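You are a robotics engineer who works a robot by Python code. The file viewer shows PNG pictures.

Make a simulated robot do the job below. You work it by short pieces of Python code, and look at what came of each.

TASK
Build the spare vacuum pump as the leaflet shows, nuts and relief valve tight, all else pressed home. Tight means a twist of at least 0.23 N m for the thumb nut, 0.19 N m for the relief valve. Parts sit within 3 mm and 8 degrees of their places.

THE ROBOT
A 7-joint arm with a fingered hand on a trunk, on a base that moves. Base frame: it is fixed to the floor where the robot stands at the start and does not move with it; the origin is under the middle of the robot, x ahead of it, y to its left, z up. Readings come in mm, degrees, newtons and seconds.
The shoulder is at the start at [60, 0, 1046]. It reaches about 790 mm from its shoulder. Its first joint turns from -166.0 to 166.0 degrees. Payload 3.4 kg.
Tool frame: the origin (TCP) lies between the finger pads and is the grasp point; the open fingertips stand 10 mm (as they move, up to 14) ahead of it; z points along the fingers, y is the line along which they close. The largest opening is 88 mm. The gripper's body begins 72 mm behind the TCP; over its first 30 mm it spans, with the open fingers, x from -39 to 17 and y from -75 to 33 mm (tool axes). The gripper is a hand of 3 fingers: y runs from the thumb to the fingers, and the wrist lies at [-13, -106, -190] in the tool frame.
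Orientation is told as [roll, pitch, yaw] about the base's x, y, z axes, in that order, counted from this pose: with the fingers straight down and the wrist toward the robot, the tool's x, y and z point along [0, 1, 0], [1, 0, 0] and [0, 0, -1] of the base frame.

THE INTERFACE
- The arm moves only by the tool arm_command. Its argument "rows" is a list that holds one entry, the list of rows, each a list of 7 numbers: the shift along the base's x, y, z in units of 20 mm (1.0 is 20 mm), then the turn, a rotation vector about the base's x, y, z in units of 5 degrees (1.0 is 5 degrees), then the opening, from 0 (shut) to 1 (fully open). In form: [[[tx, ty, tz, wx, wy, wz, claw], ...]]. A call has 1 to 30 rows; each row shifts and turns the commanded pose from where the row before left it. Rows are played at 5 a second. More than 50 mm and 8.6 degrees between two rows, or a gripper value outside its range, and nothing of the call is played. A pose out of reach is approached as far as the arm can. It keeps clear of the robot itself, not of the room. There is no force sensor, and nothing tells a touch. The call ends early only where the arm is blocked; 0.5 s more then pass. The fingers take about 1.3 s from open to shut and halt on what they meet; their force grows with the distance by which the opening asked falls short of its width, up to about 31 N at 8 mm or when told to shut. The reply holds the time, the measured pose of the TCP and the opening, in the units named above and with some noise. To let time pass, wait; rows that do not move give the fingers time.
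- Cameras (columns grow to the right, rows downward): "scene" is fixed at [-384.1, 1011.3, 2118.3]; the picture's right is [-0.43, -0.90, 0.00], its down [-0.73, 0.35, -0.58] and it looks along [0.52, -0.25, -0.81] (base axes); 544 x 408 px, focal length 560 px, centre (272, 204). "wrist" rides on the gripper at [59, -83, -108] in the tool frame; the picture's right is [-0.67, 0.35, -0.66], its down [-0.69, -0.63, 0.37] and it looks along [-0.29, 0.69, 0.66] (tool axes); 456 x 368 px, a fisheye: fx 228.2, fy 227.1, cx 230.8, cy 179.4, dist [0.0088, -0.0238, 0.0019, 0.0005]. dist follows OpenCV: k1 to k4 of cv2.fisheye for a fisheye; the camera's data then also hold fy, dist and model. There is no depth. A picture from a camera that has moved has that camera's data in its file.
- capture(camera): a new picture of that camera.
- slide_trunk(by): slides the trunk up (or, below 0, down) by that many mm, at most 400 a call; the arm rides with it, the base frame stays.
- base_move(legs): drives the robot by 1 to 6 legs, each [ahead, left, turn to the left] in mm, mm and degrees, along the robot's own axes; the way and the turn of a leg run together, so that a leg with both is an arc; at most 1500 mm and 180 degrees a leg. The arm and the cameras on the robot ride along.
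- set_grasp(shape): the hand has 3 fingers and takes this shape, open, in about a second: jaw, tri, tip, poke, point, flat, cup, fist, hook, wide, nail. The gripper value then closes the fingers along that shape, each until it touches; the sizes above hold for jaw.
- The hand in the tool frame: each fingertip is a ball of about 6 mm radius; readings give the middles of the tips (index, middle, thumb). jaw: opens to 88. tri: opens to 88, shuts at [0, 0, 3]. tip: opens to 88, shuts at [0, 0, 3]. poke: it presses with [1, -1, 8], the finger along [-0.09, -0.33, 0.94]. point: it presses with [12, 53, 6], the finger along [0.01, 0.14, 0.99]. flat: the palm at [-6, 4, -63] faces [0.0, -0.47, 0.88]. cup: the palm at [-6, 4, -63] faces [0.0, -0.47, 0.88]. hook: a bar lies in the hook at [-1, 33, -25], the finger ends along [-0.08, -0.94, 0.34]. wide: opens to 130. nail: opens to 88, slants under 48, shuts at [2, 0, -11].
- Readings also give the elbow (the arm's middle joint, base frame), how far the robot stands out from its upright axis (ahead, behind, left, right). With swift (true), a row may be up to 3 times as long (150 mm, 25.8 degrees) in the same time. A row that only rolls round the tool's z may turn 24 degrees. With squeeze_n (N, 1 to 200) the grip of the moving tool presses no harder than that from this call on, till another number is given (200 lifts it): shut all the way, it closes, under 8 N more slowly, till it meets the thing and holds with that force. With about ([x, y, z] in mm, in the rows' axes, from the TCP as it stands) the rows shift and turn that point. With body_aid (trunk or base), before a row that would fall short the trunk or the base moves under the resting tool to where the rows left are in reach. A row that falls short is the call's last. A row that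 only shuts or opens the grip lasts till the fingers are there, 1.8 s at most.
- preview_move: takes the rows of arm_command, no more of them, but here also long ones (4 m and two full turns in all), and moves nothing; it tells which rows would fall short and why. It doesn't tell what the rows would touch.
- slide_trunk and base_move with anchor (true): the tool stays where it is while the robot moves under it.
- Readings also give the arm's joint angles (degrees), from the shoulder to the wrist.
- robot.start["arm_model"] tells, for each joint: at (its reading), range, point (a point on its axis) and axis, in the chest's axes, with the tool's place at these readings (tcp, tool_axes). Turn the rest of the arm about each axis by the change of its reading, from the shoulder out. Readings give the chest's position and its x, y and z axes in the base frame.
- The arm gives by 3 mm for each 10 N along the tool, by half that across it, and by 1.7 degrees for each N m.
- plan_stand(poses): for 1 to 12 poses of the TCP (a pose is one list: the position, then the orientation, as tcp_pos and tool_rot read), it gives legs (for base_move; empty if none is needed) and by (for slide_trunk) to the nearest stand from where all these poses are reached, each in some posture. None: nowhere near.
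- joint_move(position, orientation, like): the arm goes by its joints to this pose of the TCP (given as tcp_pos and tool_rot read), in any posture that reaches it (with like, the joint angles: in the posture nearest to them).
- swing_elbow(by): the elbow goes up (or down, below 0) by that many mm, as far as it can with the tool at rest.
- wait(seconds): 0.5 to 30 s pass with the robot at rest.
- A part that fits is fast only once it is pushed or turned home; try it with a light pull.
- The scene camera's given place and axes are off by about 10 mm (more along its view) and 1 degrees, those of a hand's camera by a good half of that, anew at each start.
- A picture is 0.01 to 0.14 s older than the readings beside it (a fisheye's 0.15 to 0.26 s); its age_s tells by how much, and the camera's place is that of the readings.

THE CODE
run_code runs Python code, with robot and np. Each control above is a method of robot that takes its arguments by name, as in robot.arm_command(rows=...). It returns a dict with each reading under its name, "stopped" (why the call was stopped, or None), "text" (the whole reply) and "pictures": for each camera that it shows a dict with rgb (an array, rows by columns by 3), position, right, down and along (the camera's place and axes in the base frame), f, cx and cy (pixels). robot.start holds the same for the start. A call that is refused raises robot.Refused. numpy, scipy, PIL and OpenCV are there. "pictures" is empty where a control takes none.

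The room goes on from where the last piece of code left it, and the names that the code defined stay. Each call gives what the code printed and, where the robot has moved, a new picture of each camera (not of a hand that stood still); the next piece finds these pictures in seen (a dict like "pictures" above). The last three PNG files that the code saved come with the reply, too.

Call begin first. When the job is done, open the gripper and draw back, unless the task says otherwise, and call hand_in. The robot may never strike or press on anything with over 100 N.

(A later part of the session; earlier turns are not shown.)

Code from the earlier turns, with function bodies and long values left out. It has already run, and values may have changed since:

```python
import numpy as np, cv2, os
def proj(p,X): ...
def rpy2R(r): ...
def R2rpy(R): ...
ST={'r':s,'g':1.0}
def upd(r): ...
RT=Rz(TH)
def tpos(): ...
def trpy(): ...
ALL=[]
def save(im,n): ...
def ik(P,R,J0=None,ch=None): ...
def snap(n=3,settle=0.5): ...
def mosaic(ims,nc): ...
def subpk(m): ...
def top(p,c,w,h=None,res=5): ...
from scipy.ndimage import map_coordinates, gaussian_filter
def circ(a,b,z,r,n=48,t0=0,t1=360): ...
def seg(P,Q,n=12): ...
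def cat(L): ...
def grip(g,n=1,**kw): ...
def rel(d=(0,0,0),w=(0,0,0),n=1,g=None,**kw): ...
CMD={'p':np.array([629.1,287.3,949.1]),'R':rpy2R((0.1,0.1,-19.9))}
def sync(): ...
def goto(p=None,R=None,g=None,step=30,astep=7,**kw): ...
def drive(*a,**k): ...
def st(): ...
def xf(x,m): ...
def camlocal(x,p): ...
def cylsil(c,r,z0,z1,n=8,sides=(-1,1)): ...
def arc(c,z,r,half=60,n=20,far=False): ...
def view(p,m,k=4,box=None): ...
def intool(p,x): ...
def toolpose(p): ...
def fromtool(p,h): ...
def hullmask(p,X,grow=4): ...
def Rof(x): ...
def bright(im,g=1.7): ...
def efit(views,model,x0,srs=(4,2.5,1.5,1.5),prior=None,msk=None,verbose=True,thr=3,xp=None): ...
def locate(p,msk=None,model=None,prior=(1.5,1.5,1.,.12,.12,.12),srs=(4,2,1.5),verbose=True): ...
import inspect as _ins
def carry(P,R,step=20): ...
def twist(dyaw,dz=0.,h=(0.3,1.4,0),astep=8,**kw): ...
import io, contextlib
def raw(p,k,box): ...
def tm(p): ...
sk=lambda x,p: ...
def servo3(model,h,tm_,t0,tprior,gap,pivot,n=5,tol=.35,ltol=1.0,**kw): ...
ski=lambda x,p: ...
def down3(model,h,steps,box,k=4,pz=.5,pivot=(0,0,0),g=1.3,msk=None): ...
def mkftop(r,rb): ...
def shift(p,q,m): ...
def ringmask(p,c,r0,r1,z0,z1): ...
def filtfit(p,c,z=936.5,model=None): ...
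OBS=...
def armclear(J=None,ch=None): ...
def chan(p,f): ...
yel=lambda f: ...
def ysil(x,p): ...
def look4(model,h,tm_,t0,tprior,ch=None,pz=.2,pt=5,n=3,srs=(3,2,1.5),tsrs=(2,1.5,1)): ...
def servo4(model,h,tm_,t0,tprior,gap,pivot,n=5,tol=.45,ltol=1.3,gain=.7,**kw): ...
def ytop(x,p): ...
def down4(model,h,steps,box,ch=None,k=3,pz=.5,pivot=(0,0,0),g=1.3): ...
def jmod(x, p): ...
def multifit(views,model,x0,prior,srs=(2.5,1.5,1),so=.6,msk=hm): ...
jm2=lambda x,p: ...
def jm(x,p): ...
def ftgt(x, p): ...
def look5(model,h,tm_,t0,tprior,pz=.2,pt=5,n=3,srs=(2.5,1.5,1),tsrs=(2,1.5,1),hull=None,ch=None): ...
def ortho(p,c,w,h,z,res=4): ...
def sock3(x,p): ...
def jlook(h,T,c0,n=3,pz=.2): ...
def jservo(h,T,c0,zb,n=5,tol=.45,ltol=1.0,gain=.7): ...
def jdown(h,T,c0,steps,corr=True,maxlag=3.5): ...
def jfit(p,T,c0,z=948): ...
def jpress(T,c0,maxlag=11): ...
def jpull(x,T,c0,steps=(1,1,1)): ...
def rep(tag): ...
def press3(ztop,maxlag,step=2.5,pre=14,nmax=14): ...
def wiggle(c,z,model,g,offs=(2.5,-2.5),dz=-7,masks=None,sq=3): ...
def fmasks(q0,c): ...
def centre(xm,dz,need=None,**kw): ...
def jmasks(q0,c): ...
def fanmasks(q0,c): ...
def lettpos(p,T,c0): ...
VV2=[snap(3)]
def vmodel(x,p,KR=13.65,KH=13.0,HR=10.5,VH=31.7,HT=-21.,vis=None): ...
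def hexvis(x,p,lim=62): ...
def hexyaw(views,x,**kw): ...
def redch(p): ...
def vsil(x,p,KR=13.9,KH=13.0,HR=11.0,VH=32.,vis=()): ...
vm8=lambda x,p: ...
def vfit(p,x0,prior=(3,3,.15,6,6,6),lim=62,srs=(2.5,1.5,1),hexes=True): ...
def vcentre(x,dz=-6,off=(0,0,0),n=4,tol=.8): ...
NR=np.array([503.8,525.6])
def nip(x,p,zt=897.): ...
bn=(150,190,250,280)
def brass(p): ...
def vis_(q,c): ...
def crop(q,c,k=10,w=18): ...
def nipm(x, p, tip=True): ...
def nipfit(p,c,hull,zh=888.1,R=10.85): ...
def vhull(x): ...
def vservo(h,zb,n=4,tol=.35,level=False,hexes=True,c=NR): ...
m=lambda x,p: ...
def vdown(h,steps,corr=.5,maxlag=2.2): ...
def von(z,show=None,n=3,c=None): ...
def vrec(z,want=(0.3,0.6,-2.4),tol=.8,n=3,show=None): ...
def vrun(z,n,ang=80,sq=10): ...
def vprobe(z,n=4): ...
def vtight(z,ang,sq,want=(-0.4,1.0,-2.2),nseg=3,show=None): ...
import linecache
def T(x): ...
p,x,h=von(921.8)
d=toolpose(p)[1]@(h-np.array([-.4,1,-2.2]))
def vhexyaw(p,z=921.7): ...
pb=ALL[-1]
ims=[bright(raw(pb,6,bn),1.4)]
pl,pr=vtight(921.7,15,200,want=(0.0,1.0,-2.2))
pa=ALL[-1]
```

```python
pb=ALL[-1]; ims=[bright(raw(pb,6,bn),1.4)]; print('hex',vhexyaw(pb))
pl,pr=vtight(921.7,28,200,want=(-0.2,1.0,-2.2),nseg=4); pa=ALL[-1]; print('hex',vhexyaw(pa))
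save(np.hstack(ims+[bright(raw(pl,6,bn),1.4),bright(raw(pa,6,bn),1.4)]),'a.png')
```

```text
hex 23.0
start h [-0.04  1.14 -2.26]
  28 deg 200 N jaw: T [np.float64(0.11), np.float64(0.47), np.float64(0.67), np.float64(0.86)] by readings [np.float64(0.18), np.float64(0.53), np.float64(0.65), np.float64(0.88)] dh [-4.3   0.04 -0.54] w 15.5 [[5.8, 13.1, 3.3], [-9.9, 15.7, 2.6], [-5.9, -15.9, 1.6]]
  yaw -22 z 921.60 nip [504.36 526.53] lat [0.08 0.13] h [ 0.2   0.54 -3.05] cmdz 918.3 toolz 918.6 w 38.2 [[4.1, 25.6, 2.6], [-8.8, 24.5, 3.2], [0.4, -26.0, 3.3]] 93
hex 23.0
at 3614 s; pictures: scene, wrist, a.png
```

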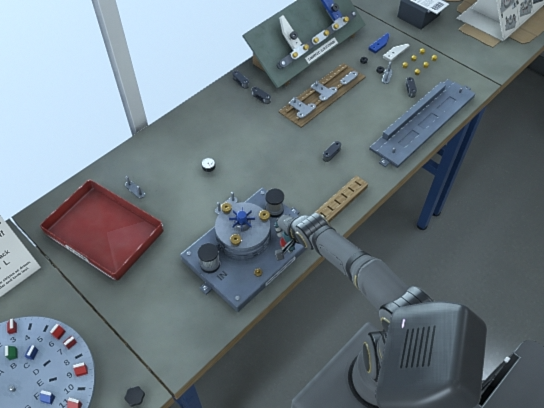

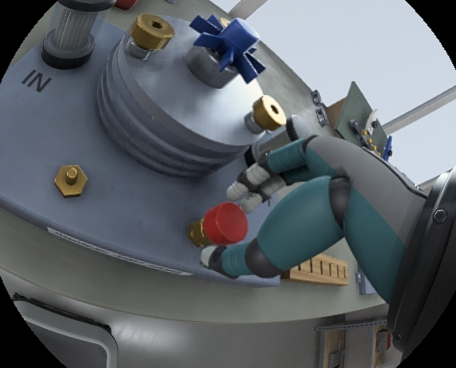

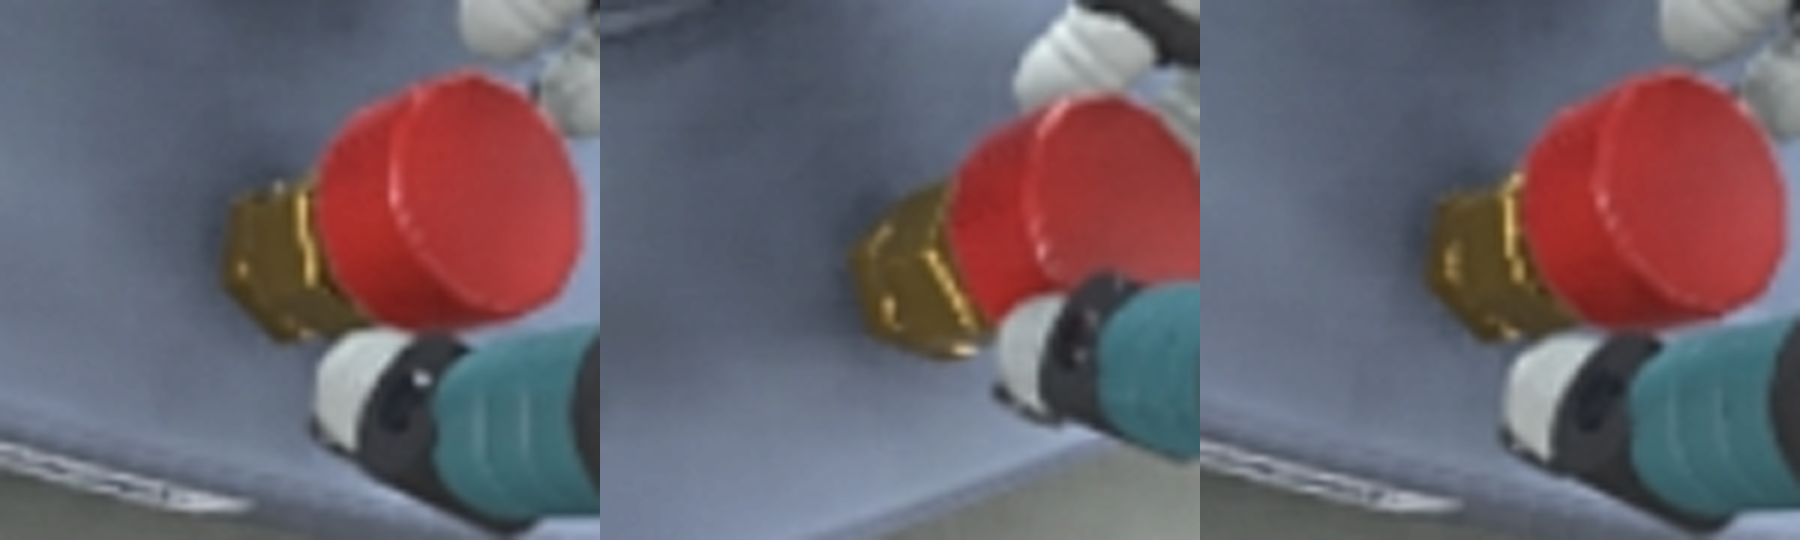

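```python
OBS['valve']=((504,526),15,923)
rel((0,0,60),n=5); goto((*CMD['p'][:2],1040)); upd(robot.set_grasp(shape='tri')); grip(0.62,1,squeeze_n=200)
carry((540,540,1045),rpy2R((0,0,0))); drive(230,540,0); st(); print(armclear())
J1,e,_=ik(np.array([866,471,1000.]),rpy2R((0,0,-10)),np.array([35,36,50,58,-44,63,29.])); print(J1.round(),e,armclear(J1))
```

```text
J [ 31.  -8.  17. 101.  13.  51. -19.] clear 180 fan
base [234.29 538.13  -0.5 ] [531.0, 253.0, 268.0, 276.0]
t 3624.1 pos [ 709.6   485.33 1044.8 ] err [0. 0. 0.] rpy [-0.1  0.1 -0.2] w 54.2 tri J [30.5, -7.5, 17.0, 100.6, 13.0, 51.1, -18.4] tips [[7.2, 32.7, 2.5], [-7.3, 33.6, 2.3], [-0.3, -34.1, 3.2]]
{'house': 179, 'fan': 168, 'in': 263, 'out': 188, 'link': 358, 'gauge': 150, 'valve': 139, 'table': 118, 'plate': 136}
[ 38.  37.  54.  65. -42.  56.  22.] 0.12531551900395974 {'house': 157, 'fan': 178, 'in': 258, 'out': 186, 'link': 352, 'gauge': 148, 'valve': 128, 'table': 118, 'plate': 134}
at 3624 s; pictures: scene, wrist
```

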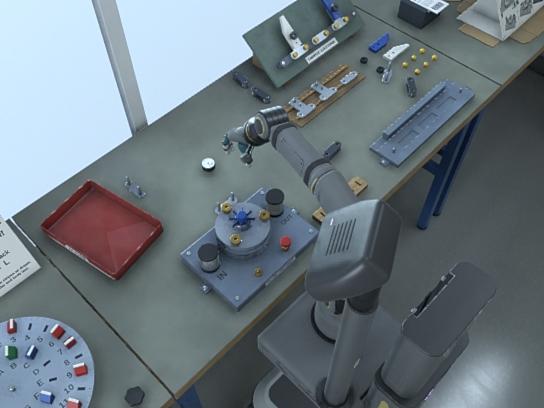

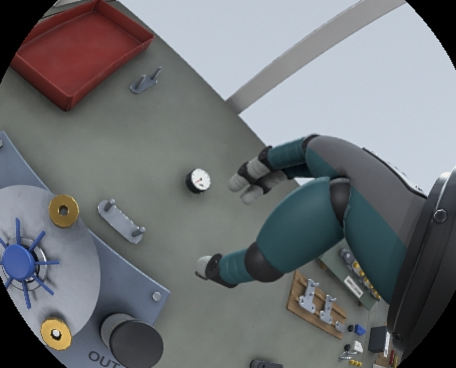

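```python
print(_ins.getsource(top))
carry((866,471,1000),rpy2R((0,0,-10))); print(armclear()); carry((866,471,915),rpy2R((0,0,-10))); st(); print(armclear())
p=snap(3)
VG=[p]+[dict(q) for q in (VV2[2],VV2[0])]
def gmod(x,p): # a,b,z,Rface,Rbody,hbody
    c=p['position']-x[:3]; L=[circ(0,0,0,x[3],48)]
    if np.hypot(*c[:2])>45: L+=[arc(c,-x[5],x[4],65,16),cylsil(c,x[4],-x[5]+1,-3,6)]
    return xf(np.r_[x[:3],0,0,0],cat(L))
xg,Vq=multifit(VG,gmod,np.r_[866.2,470.8,877.7,18.3,19.5,19],[3,3,1,1,1,2],srs=(3,2,1))
save(np.hstack([bright(view(p,gmod(xg,p),8,(160,190,250,280)),1.5),cv2.resize(top(Vq[1],xg[:3],48,48,15),(720,720))]),'a.png')
```

```text
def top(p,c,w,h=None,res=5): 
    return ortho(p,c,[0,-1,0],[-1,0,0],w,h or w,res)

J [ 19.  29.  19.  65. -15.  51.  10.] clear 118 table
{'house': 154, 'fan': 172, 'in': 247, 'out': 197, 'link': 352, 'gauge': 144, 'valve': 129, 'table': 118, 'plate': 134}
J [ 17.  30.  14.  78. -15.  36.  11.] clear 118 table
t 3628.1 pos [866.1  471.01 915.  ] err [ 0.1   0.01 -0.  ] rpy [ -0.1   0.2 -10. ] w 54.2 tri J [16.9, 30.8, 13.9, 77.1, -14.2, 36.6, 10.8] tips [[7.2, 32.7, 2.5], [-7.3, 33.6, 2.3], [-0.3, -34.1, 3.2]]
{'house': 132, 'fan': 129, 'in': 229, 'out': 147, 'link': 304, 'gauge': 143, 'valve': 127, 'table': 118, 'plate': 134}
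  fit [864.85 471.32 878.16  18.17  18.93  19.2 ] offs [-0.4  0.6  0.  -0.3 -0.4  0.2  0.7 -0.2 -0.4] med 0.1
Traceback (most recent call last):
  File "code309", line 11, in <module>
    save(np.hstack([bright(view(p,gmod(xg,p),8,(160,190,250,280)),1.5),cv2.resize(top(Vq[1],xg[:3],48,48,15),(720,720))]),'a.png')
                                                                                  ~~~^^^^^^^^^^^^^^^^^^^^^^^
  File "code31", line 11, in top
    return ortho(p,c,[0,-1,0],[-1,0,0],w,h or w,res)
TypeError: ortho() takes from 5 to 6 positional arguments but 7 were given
at 3629 s; pictures: scene, wrist
```

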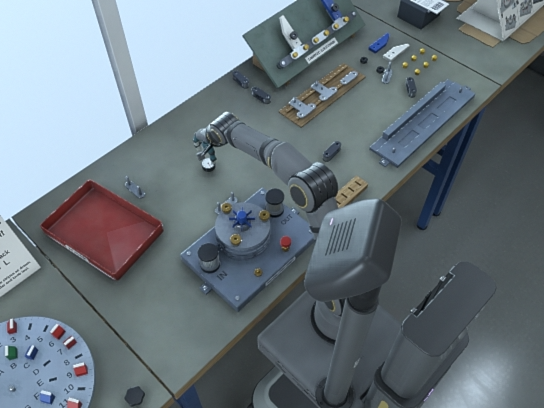

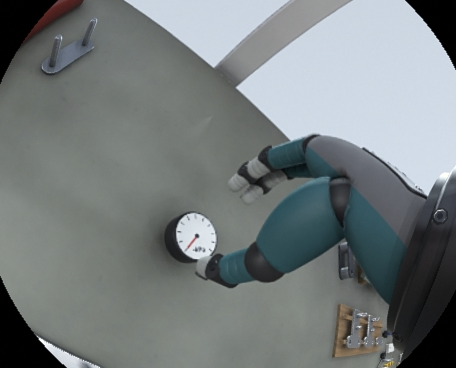

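```python
orthoz=ortho
import ast
def lastdef(name,upto=212):
    src=None
    for i in range(1,upto):
        txt=''.join(linecache.getlines('code%d'%i))
        if ('def %s('%name) in txt:
            for n_ in ast.parse(txt).body:
                if isinstance(n_,ast.FunctionDef) and n_.name==name: src=ast.get_source_segment(txt,n_)
    return src
print(lastdef('ortho')); exec(lastdef('ortho'))
def lettpos(p,Tm,c0):
    g=orthoz(p,np.array(c0)+[-45,0],50,60,882.5); k=subpk(cv2.matchTemplate(g,Tm,cv2.TM_CCOEFF_NORMED))
    return np.array(c0)+np.array([k[1]-50,k[0]-(240-Tm.shape[1])/2])/4, k[2]
old=set(); new=set()
for i in range(1,320):
    txt=''.join(linecache.getlines('code%d'%i))
    if not txt: continue
    try: body=ast.parse(txt)
    except: continue
    for n_ in body.body:
        if isinstance(n_,ast.FunctionDef): (old if i<213 else new).add(n_.name)
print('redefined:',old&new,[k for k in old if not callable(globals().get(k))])
save(np.hstack([bright(view(p,gmod(xg,p),8,(160,190,250,280)),1.5),cv2.resize(top(Vq[1],xg[:3],48,48,15),(720,720))]),'a.png')
```

```text
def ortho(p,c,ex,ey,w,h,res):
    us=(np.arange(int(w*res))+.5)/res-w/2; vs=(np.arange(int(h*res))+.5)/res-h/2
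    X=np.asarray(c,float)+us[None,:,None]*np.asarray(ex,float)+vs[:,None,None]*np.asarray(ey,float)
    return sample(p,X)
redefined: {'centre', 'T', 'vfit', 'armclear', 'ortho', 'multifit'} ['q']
at 3629 s; pictures: a.png
```

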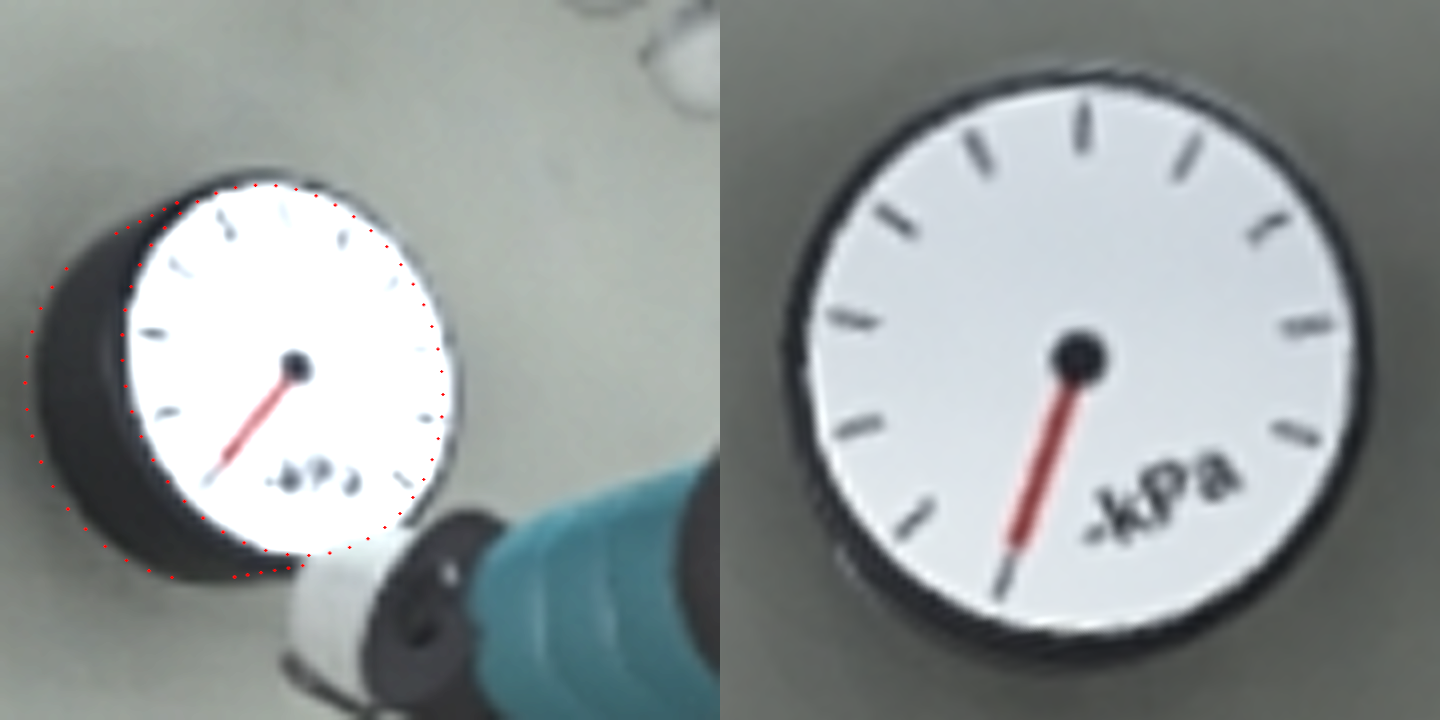

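```python
ok=carry((866,471,915),rpy2R((0,0,55))); st(); print(armclear())
p2=snap(3)
def gmod(x,p): # a,b,z,Rface,Rbody,hbody
    c=p['position']-x[:3]; L=[circ(0,0,0,x[3],48)]
    if np.hypot(*c[:2])>45: L+=[arc(c,-x[5],x[4],65,16),cylsil(c,x[4],-x[5]+1,-3,6)]
    return xf(np.r_[x[:3],0,0,0],cat(L))
xg,Vq=multifit([p,p2,VG[1]],gmod,np.r_[865.2,471.2,878,18.3,19.4,16.5],[3,3,1,1,1,2],srs=(2,1.5,1))
save(np.hstack([bright(view(q,gmod(xg,q),8,(155,195,245,285)),1.3) for q in Vq[:2]]),'a.png')
```

```text
J [ 32.  59.  44.  39.  -3.  74. -66.] clear 88 valve
t 3632.4 pos [865.77 470.71 915.7 ] err [-0.23 -0.29  0.7 ] rpy [ 0.   0.1 54.8] w 54.2 tri J [31.7, 58.4, 43.0, 38.9, -2.2, 74.2, -66.2] tips [[7.2, 32.7, 2.5], [-7.3, 33.6, 2.3], [-0.3, -34.1, 3.2]]
{'house': 99, 'fan': 117, 'in': 227, 'out': 94, 'link': 250, 'gauge': 132, 'valve': 88, 'table': 111, 'plate': 104}
  fit [864.99 471.41 878.54  18.14  19.69  16.66] offs [ 0.   0.5 -0.1  0.1 -0.1 -0.4 -0.1 -0.4  0.3] med 0.08
at 3633 s; pictures: scene, wrist, a.png
```

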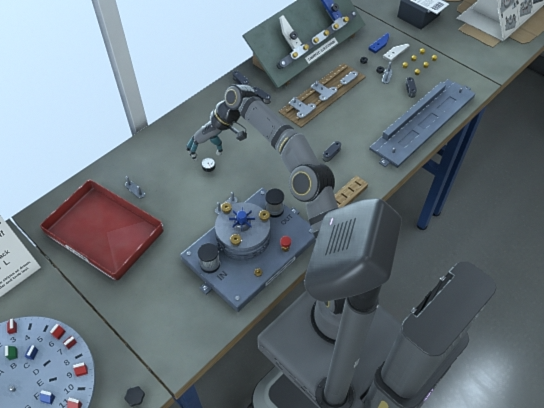

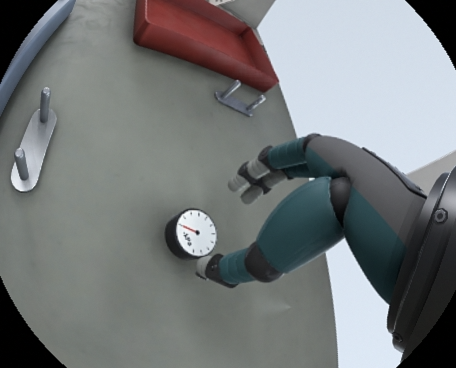

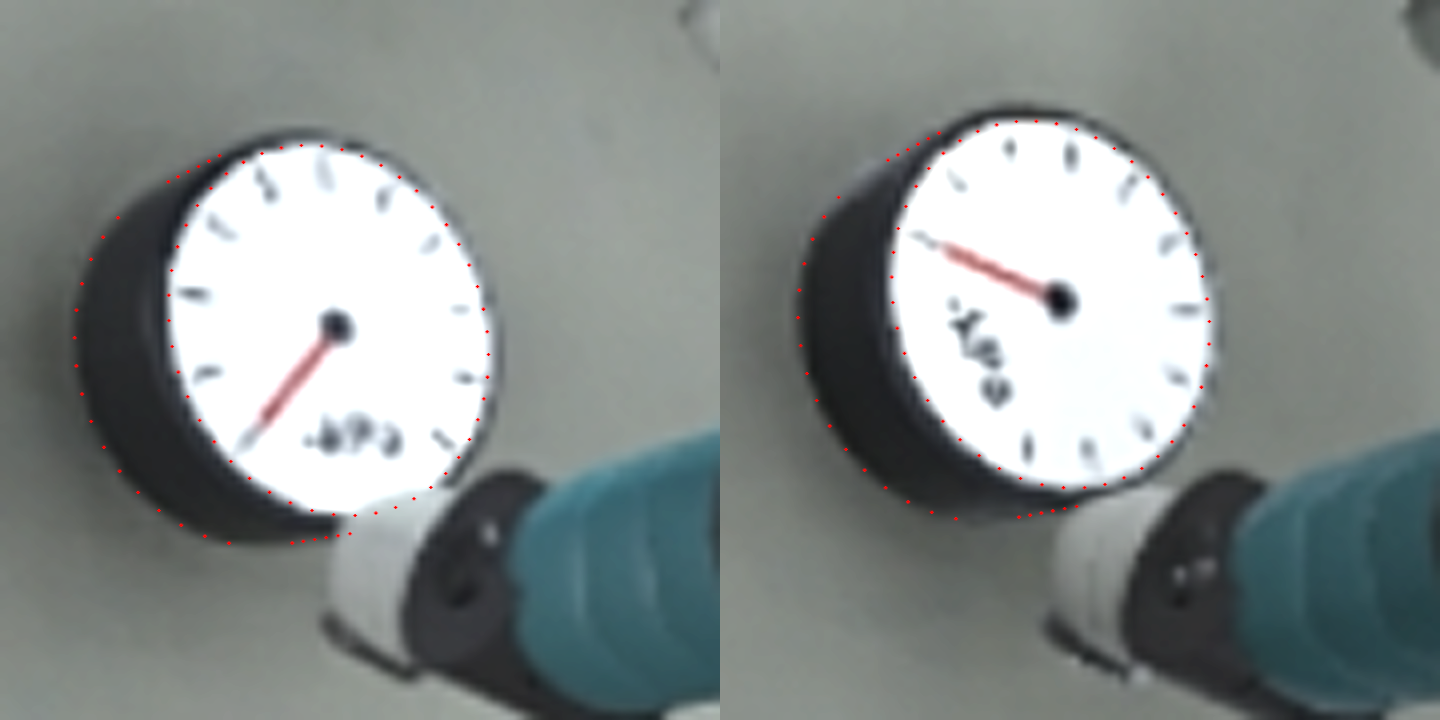

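```python
def gm2(x,p):
    c=camlocal(x,p); return xf(x,cat([circ(0,0,0,18.14,56),arc(c,-16.66,19.69,70,20),cylsil(c,19.69,-15.5,-3,6)]))
grip(0.58,1)
p,x=centre(np.r_[xg[:3],0,0,0],-7.5,model=gm2,prior=(5,5,.1,.1,.1,.01),off=(0,-.8,0),tol=.8); print(armclear())
print('bias',efit([p],gm2,x,prior=[5,5,.1,8,8,.01],msk=tm,verbose=False,srs=(2,1.5,1)))
grip(0.49,2); grip(0,1,squeeze_n=10); grip(0,3); st()
bg=(170,170,280,280)
p=snap(3); x=efit([p],gm2,x,prior=[5,5,.15,5,5,.01],msk=tm,srs=(2.5,1.5,1)); hG=intool(p,x); print(hG[0]); im=[bright(view(p,gm2(x,p),6,bg),1.2)]
rel((0,0,12),n=3); p=snap(3); x=efit([p],gm2,fromtool(p,hG),prior=[5,5,.15,6,6,.01],msk=tm,srs=(2.5,1.5,1)); print(intool(p,x)[0]); st()
save(np.hstack(im+[bright(view(p,gm2(x,p),6,bg),1.2)]),'a.png')
```

```text
part [865.1  471.71 878.58] d [ -0.56   1.24 -42.03] tips [[7.5, 30.8, 2.6], [0.2, -31.7, 2.5]]
  part [865.25 471.01 878.65] d [0.28 0.4  0.46] tips [[7.5, 30.8, 2.6], [0.2, -31.7, 2.5]]
{'house': 104, 'fan': 122, 'in': 233, 'out': 89, 'link': 231, 'gauge': 135, 'valve': 90, 'table': 111, 'plate': 103}
bias [865.21 471.04 878.73  -0.06  -0.35   0.  ]
t 3639.4 pos [865.09 471.18 872.  ] err [-0.34 -1.06 -0.97] rpy [ 0.   0.1 54.8] w 32.7 tri J [34.3, 59.1, 42.9, 47.2, -1.7, 66.9, -68.6] tips [[5.9, 23.6, 2.1], [-8.0, 23.2, 3.5], [-0.1, -22.8, 3.0]]
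  fit [865.46 471.38 878.7   -0.32  -0.31  -0.  ] n 71 med 0.11
[ 0.36  1.25 -5.58]
  fit [864.95 471.88 890.56  -0.63  -0.53   0.03] n 71 med 0.1
[ 0.43  1.19 -5.59]
t 3641.6 pos [864.39 471.01 884.9 ] err [-1.04 -1.23 -0.07] rpy [ 0.   0.1 54.8] w 32.7 tri J [33.8, 58.5, 42.9, 45.6, -1.6, 68.7, -67.9] tips [[6.9, 22.4, 4.5], [-8.0, 23.2, 3.5], [-0.1, -22.8, 3.0]]
at 3642 s; pictures: scene, wrist, a.png
```

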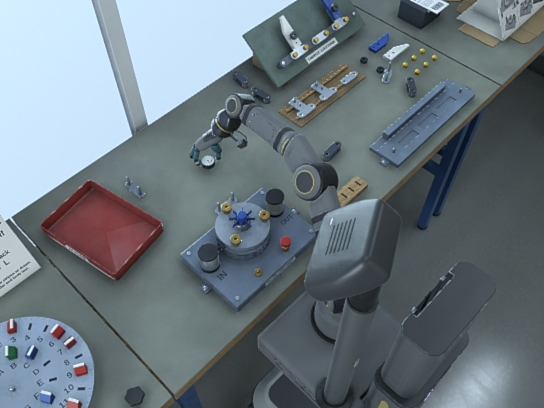

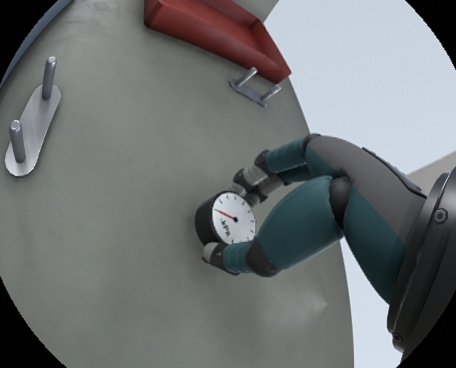

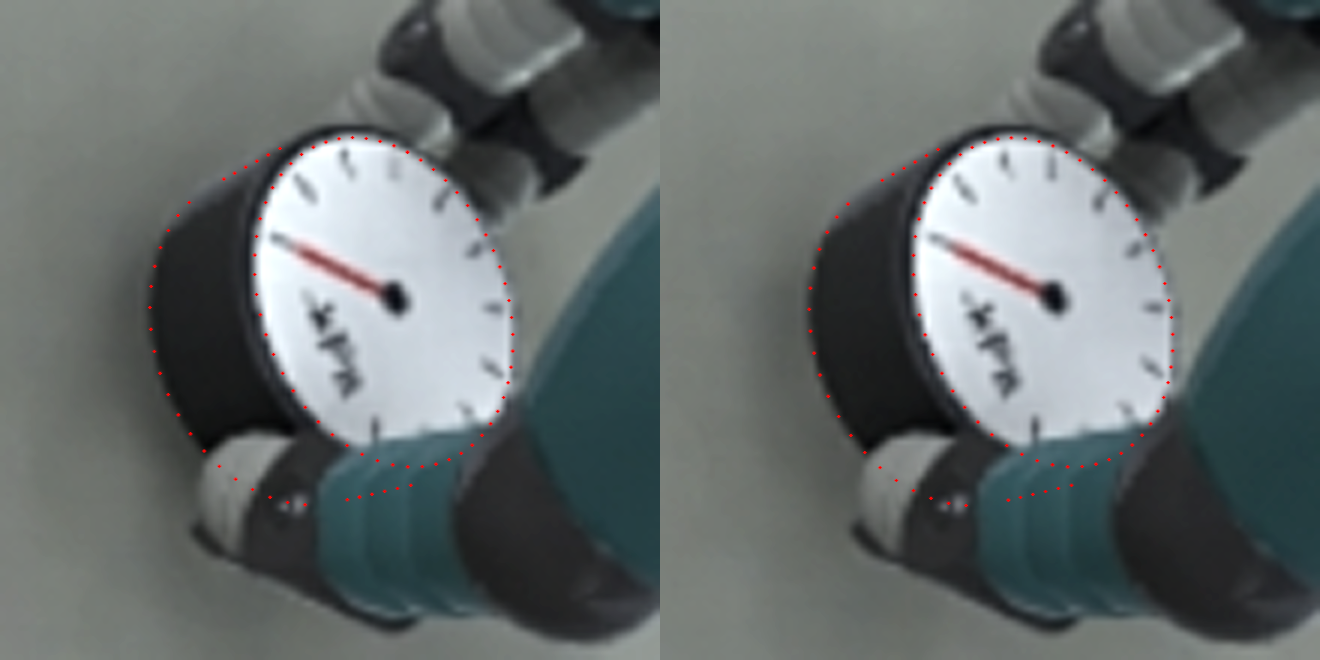

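```python
hG=intool(p,x); GH=27.3; NL=np.array([503.4,625.2]); OBS.pop('gauge',None)
goto((*CMD['p'][:2],1045),step=15); carry((690,560,1045),rpy2R((0,0,29))); print(armclear())
drive(80,590,0); st()
carry((*NL,1000),rpy2R((0,0,29))); print(armclear()); carry((*NL,950),rpy2R((0,0,29))); st(); print(armclear())
def ghull(x): return xf(x,cat([circ(0,0,0,19.7,20),circ(0,0,-16.7,19.7,20),circ(0,0,-GH,11,12)]))[0]
p=snap(4); x=efit([p],gm2,fromtool(p,hG),prior=[5,5,.15,6,6,.01],msk=tm,srs=(2.5,1.5,1)); print(intool(p,x)[0])
s=efit([brass(p)],lambda x,p:nipm(np.r_[x,887.5,10.6,895.5,3],p,False),NL,prior=[3,3],srs=(3,2,1),msk=hullmask(p,ghull(x),2)); s=nipfit(p,s,ghull(x)); print(s)
bg=(150,175,280,285)
save(np.hstack([bright(view(p,cat([gm2(x,p),nipm(np.r_[s,888.1,10.85,899,2.8],p)]),7,bg),1.3),bright(raw(p,7,bg),1.3)]),'a.png')
```

```text
!! ['out of reach, approached as far as the arm can: row 7 (row 7: the arm is stretched; short by 15.0 mm and 0.0 degrees)']
J [ 67. -15.  50. 102.  41.  64. -55.] clear 118 table
{'house': 175, 'fan': 156, 'in': 236, 'out': 191, 'link': 389, 'valve': 139, 'table': 118, 'plate': 136}
base [ 82.12 592.57  -0.4 ] [505.0, 267.0, 280.0, 278.0]
t 3648.4 pos [ 535.78  610.64 1045.4 ] err [0. 0. 0.] rpy [-0.3  0.  29.2] w 33.1 tri J [73.1, -16.1, 54.6, 101.5, 43.3, 65.2, -57.1] tips [[6.9, 22.4, 4.5], [-7.4, 21.5, 3.3], [-1.4, -23.5, 2.4]]
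J [ 66. -27.  47. 117.  53.  63. -65.] clear 149 house
{'house': 149, 'fan': 149, 'in': 206, 'out': 209, 'link': 446, 'valve': 178, 'table': 243, 'plate': 207}
J [ 64. -24.  49. 125.  55.  54. -70.] clear 105 house
t 3650.8 pos [502.85 625.08 951.7 ] err [-0.55 -0.12  1.7 ] rpy [ 0.1  0.  29.1] w 32.0 tri J [65.4, -23.0, 49.9, 124.2, 55.0, 54.1, -70.6] tips [[6.9, 22.4, 4.5], [-7.4, 21.5, 3.3], [-0.1, -23.8, 3.5]]
{'house': 104, 'fan': 113, 'in': 170, 'out': 174, 'link': 422, 'valve': 129, 'table': 191, 'plate': 155}
  fit [504.38 625.54 958.43  -0.54  -1.22 -25.75] n 71 med 0.15
[ 0.3  1.1 -5.7]
  fit [504.36 626.43] n 58 med 0.43
[504.05 625.82]
at 3651 s; pictures: scene, wrist, a.png
```

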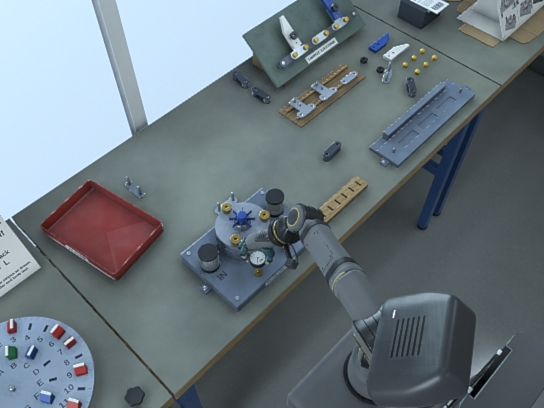

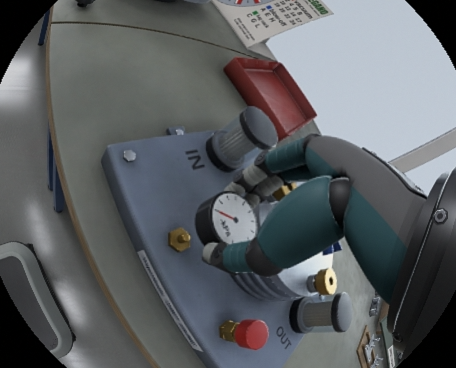

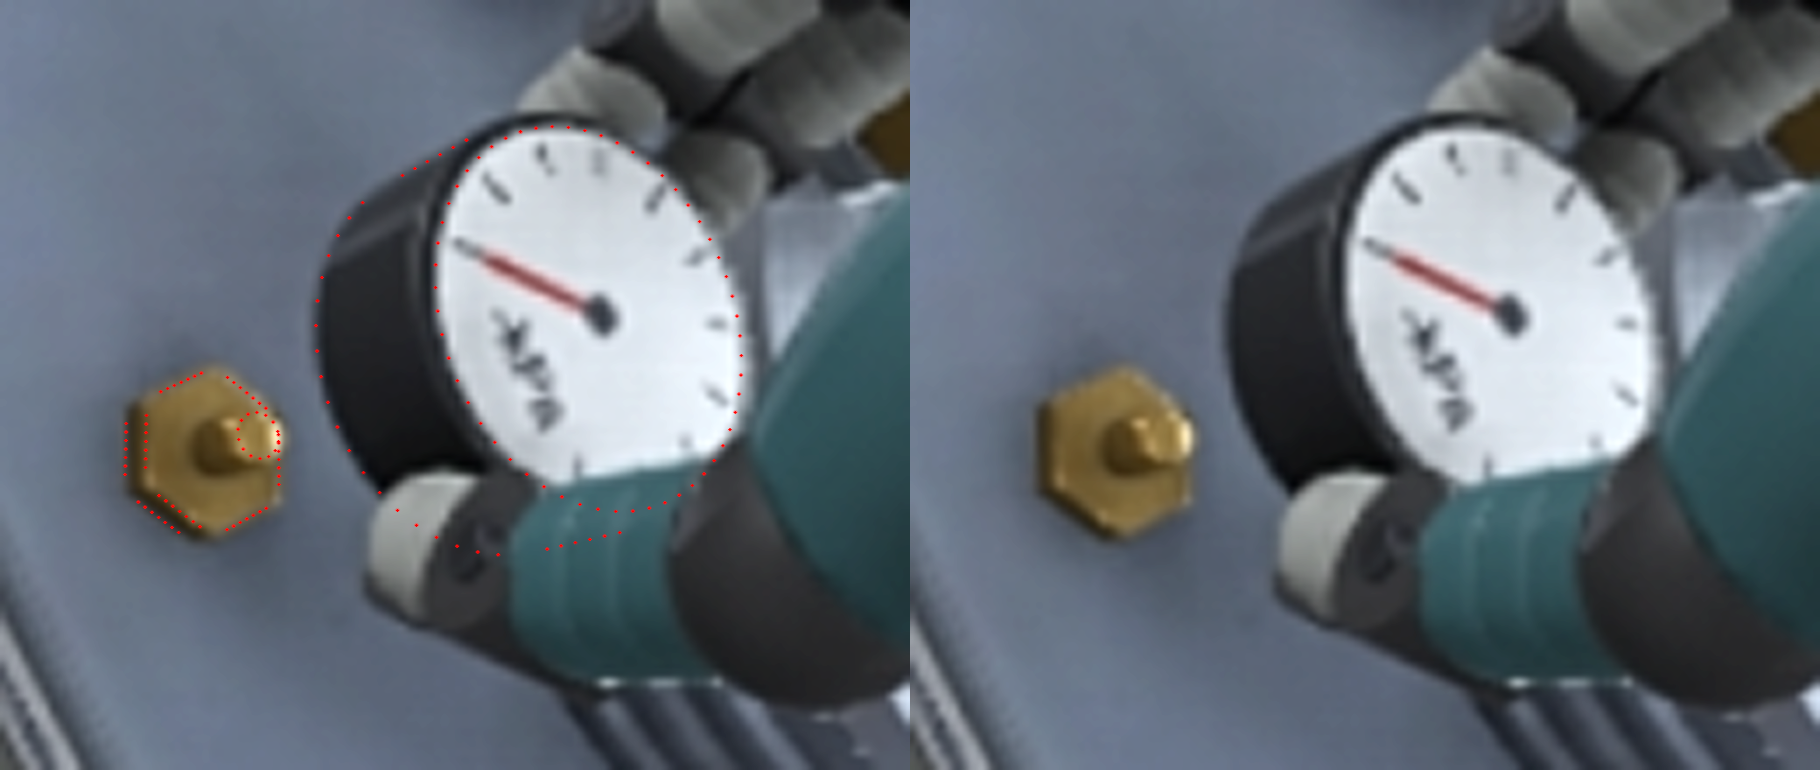

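```python
GB=np.array([-.06,-.35])
def glook(h,n=3,pz=.15,c=NL+[.5,.6]):
    p=snap(n); x=efit([p],gm2,fromtool(p,h),prior=[3,3,pz,4,4,.01],msk=tm,srs=(2.5,1.5,1),verbose=False); s=nipfit(p,c,ghull(x))
    xc=x.copy(); xc[3:5]-=GB; return p,x,s,xc[:3]+Rof(xc)@[0,0,-GH]
def gservo(h,zb,n=5,tol=.3,level=True):
    for i in range(n):
        p,x,s,pv=glook(h); d=np.r_[s,zb]-pv; w=np.r_[-(x[3:5]-GB),0]; tl=np.linalg.norm(w)
        print('  part',x[:5],'nip',s,'d',d,'h',intool(p,x)[0])
        if (np.hypot(*d[:2])<tol and abs(d[2])<1.2 and (tl<1 or not level)) or i==n-1: break
        w=w*.8 if (level and tl>=1) else 0*w; d=d-np.cross(np.radians(w),pv-toolpose(p)[0])
        rel(d*(1 if np.linalg.norm(d)>3 or w.any() else .75),w,n=int(np.ceil(np.linalg.norm(d)/6)))
    return p,x,s
hG=intool(p,x)
p,x,s=gservo(hG,916,n=3,tol=.6); im=[bright(view(p,cat([gm2(x,p),nipm(np.r_[s,888.1,10.85,900,2.8],p)]),7,bg),1.3)]; hG=intool(p,x)
p,x,s=gservo(hG,904,level=False)
save(np.hstack(im+[bright(view(p,cat([gm2(x,p),nipm(np.r_[s,888.1,10.85,900,2.8],p)]),7,bg),1.3)]),'a.png'); st(); print(armclear())
```

```text
part [504.29 625.53 958.51  -0.53  -1.17] nip [503.98 625.83] d [ -0.69   0.52 -15.22] h [ 0.34  1.03 -5.78]
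  part [504.42 625.69 942.46  -0.63  -1.23] nip [503.98 625.88] d [-0.86  0.46  0.83] h [ 0.33  1.04 -5.78]
  part [503.21 625.84 943.05  -0.26  -0.85] nip [503.26 625.22] d [-0.19 -0.53  0.25] h [ 0.33  1.05 -5.77]
  part [503.15 625.84 943.12  -0.26  -0.8 ] nip [503.28 625.18] d [ -0.08  -0.56 -11.83] h [ 0.35  1.   -5.84]
  part [504.71 625.96 930.77  -0.13  -0.07] nip [503.84 625.57] d [-0.74 -0.36  0.53] h [ 0.01  1.44 -5.92]
  part [503.63 626.28 930.93  -0.79  -0.5 ] nip [503.34 625.85] d [-0.36 -0.09  0.37] h [ 0.38  1.52 -5.92]
  part [503.06 626.77 930.9   -0.6   -0.67] nip [503.3  625.82] d [ 0.09 -0.69  0.4 ] h [ 1.09  1.26 -5.88]
  part [502.58 625.1  931.92   0.09  -0.77] nip [503.31 625.36] d [ 0.53  0.19 -0.62] h [ 0.47  1.34 -5.9 ]
t 3659.2 pos [501.87 624.17 925.6 ] err [ 0.61 -0.44  0.82] rpy [ 0.5  0.1 29.1] w 33.2 tri J [64.5, -20.2, 51.0, 127.6, 56.1, 49.2, -73.4] tips [[8.0, 23.5, 3.0], [-6.4, 23.4, 2.3], [1.2, -23.3, 3.4]]
{'house': 84, 'fan': 98, 'in': 156, 'out': 159, 'link': 411, 'valve': 105, 'table': 166, 'plate': 130}
at 3659 s; pictures: scene, wrist, a.png
```

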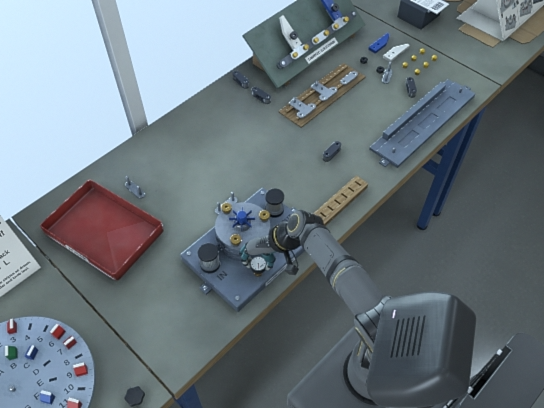

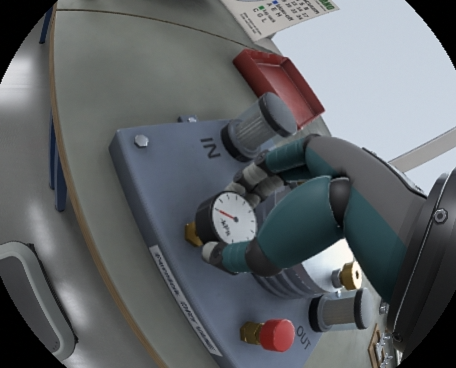

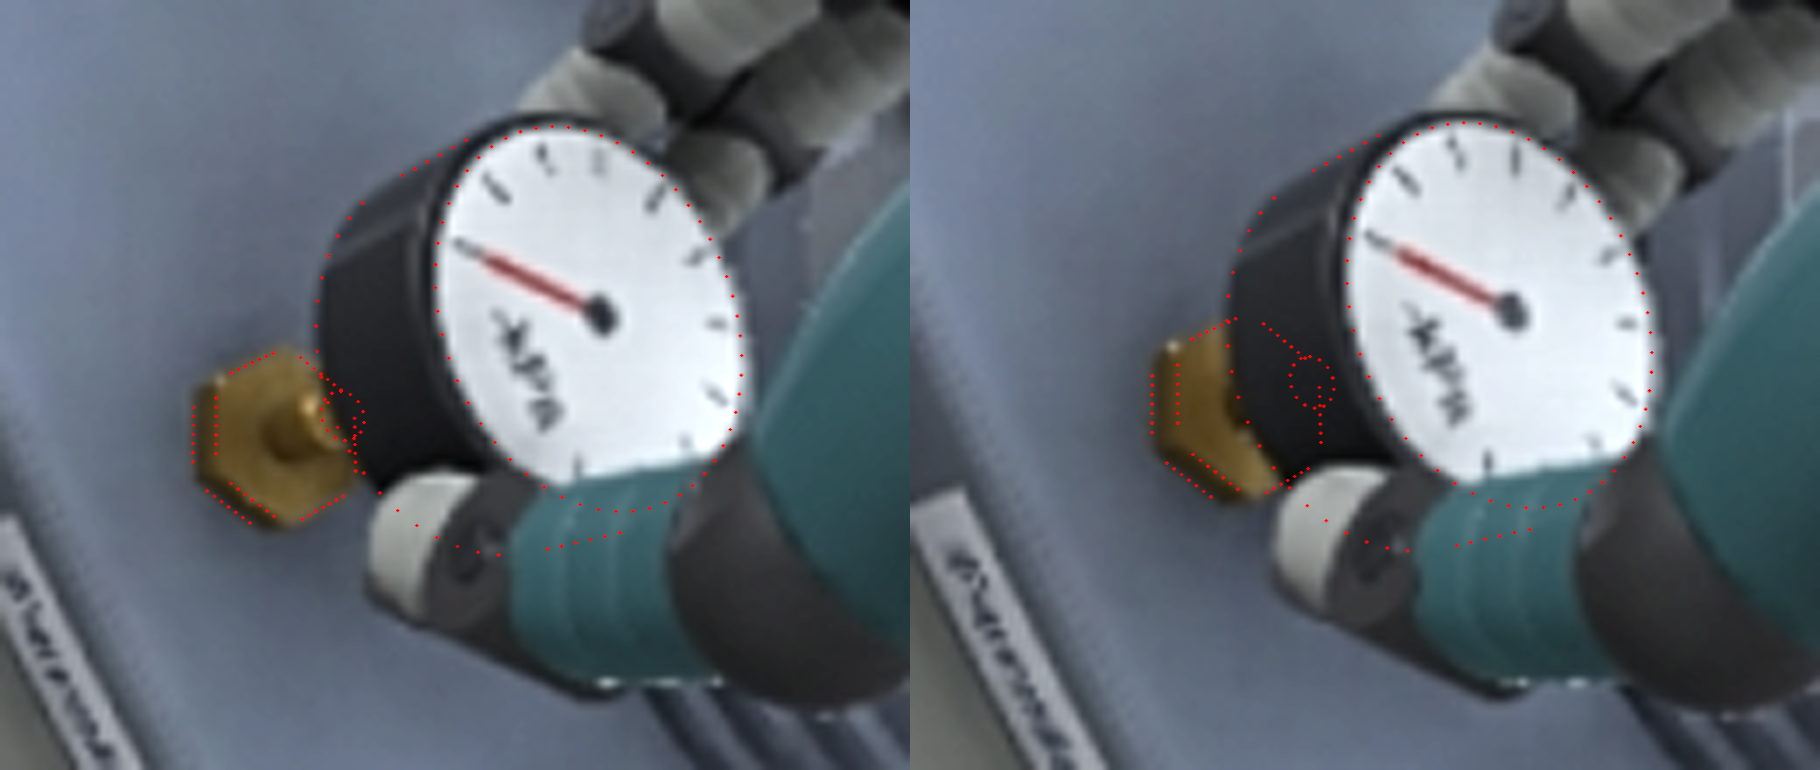

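```python
def gdown(h,steps,d0=(0,0),corr=.5,maxlag=2.2,l0=None):
    ims=[]; d=np.array(d0,float); l0=tpos()[2]-CMD['p'][2] if l0 is None else l0
    for dz in steps:
        rel((d[0],d[1],-dz)); p,x,s,pv=glook(h,pz=.4); e=s-pv[:2]
        print('  tcp',round(p['tp'][2],1),round(toolpose(p)[0][2],1),'cmd',round(CMD['p'][2],1),'top',x[2:5],'e',e,'h',intool(p,x)[0],p['tips'][[0,2]].tolist())
        d=np.clip(corr*e,-.4,.4); ims.append(bright(view(p,gm2(x,p),4,bg),1.3))
        if p['tp'][2]-CMD['p'][2]-l0>maxlag: print('lag'); break
    save(mosaic(ims,3),'a.png'); return p,x
hG=intool(p,x)
p,x=gdown(hG,[2.5,2,2,2,2,2],d0=(.35,.1),l0=.8)
```

```text
tcp 923.1 923.7 cmd 922.3 top [930.06   0.04  -0.48] e [0.82 0.33] h [ 0.65  0.98 -6.32] [[8.0, 23.5, 3.0], [-0.4, -22.8, 3.2]]
  tcp 920.2 921.1 cmd 920.3 top [927.37   0.42   0.08] e [0.19 0.75] h [ 0.06  1.13 -6.31] [[8.0, 23.5, 3.0], [-0.4, -22.8, 3.2]]
  tcp 917.7 917.8 cmd 918.3 top [924.04   1.13   0.29] e [-0.52  0.56] h [-0.05  1.25 -6.23] [[8.0, 23.5, 3.0], [-0.4, -22.8, 3.2]]
  tcp 916.9 917.1 cmd 916.3 top [923.34   0.04   0.01] e [ 0.66 -0.12] h [ 0.05  1.18 -6.27] [[8.0, 23.5, 3.0], [-0.4, -22.8, 3.2]]
  tcp 914.5 914.5 cmd 914.3 top [920.72   1.67   1.23] e [-0.23 -0.03] h [-0.18  1.2  -6.28] [[8.0, 23.5, 3.0], [-0.4, -22.8, 3.2]]
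  tcp 911.7 912.6 cmd 912.3 top [918.62   1.02   0.63] e [-0.04 -0.1 ] h [ 0.54  1.18 -6.  ] [[8.7, 22.9, 2.8], [-0.4, -22.8, 3.2]]
at 3667 s; pictures: scene, wrist, a.png
```

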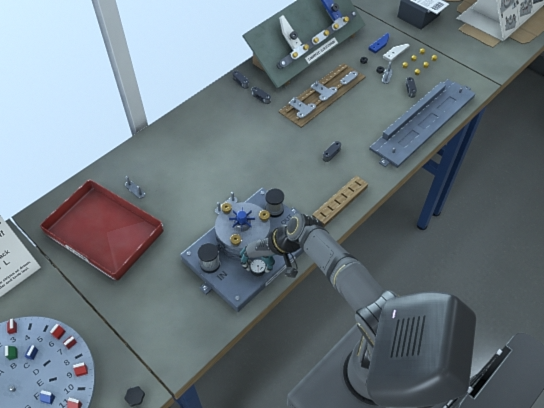

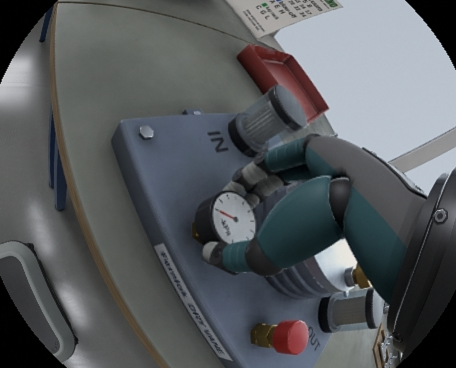

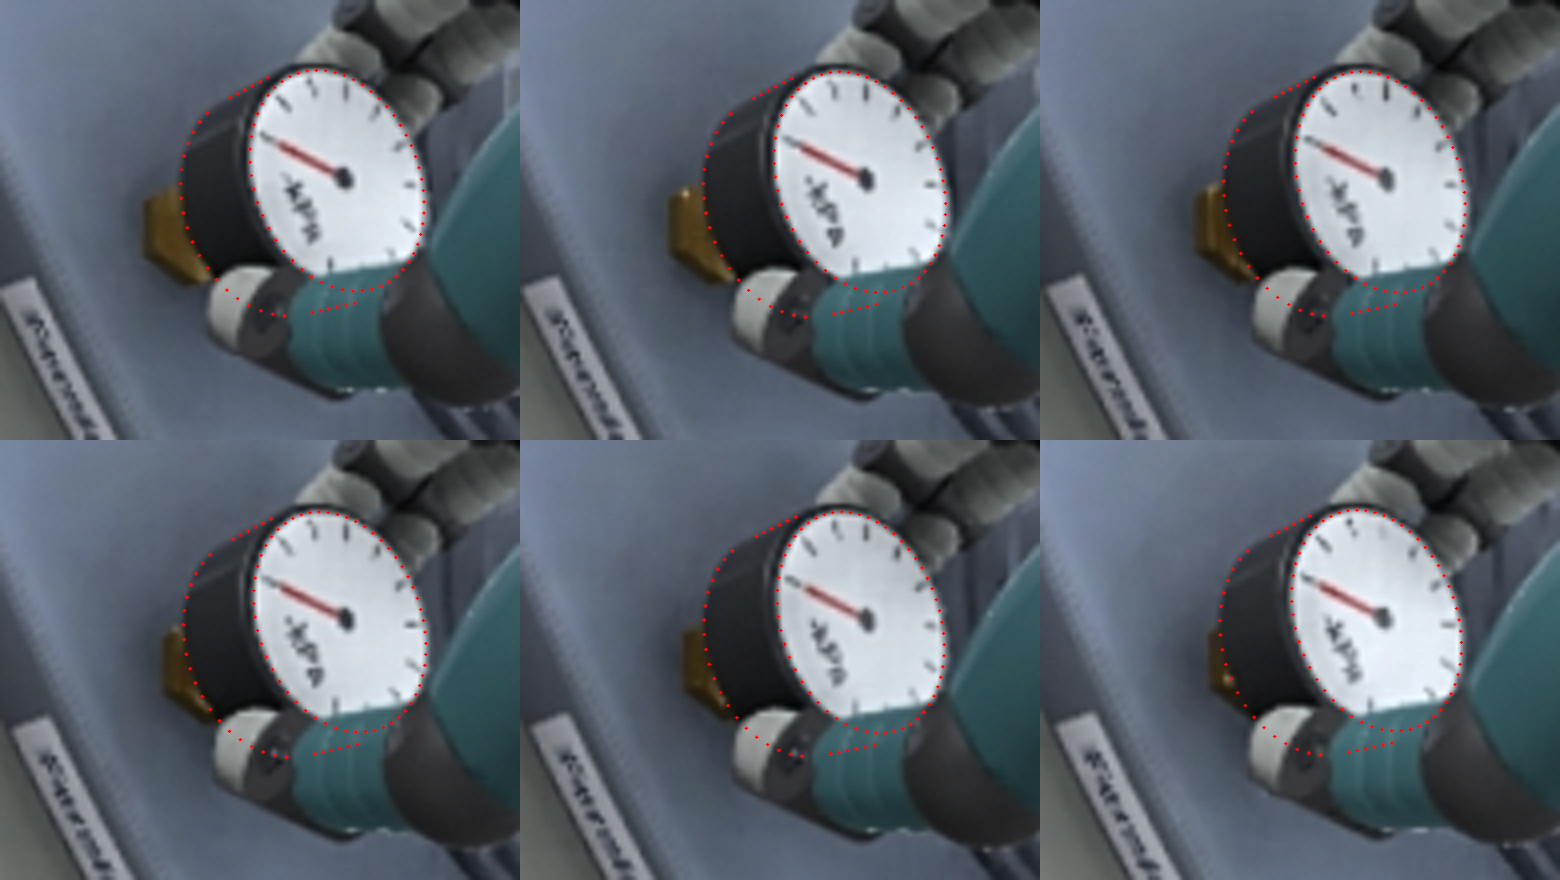

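```python
hG=intool(p,x)
p,x=gdown(hG,[1.5,1.5,1.5,1.5,1.5],corr=0,l0=.2,maxlag=2.8); print(armclear())
```

```text
tcp 911.6 911.6 cmd 910.8 top [917.78   1.35   1.01] e [ 0.49 -0.45] h [ 0.65  0.99 -6.2 ] [[8.7, 22.9, 2.8], [-0.4, -22.8, 3.2]]
  tcp 910.4 910.1 cmd 909.3 top [916.43  -0.19  -0.45] e [0.1  1.16] h [ 0.8   1.11 -6.28] [[8.7, 22.9, 2.8], [-0.4, -22.8, 3.2]]
  tcp 910.1 909.8 cmd 907.8 top [916.27  -0.08  -0.68] e [-0.08  1.04] h [ 0.81  1.26 -6.44] [[8.7, 22.9, 2.8], [-0.4, -22.8, 3.2]]
  tcp 908.1 909.3 cmd 906.3 top [915.88   0.21  -0.63] e [0.15 0.17] h [ 0.82  1.64 -6.55] [[8.7, 22.9, 2.8], [0.7, -23.0, 3.1]]
  tcp 907.7 908.9 cmd 904.8 top [915.45   0.49  -0.7 ] e [-0.21 -0.06] h [ 0.65  1.77 -6.58] [[8.7, 22.9, 2.8], [-0.4, -23.5, 2.3]]
{'house': 71, 'fan': 90, 'in': 147, 'out': 150, 'link': 404, 'valve': 90, 'table': 149, 'plate': 113}
at 3672 s; pictures: scene, wrist, a.png
```

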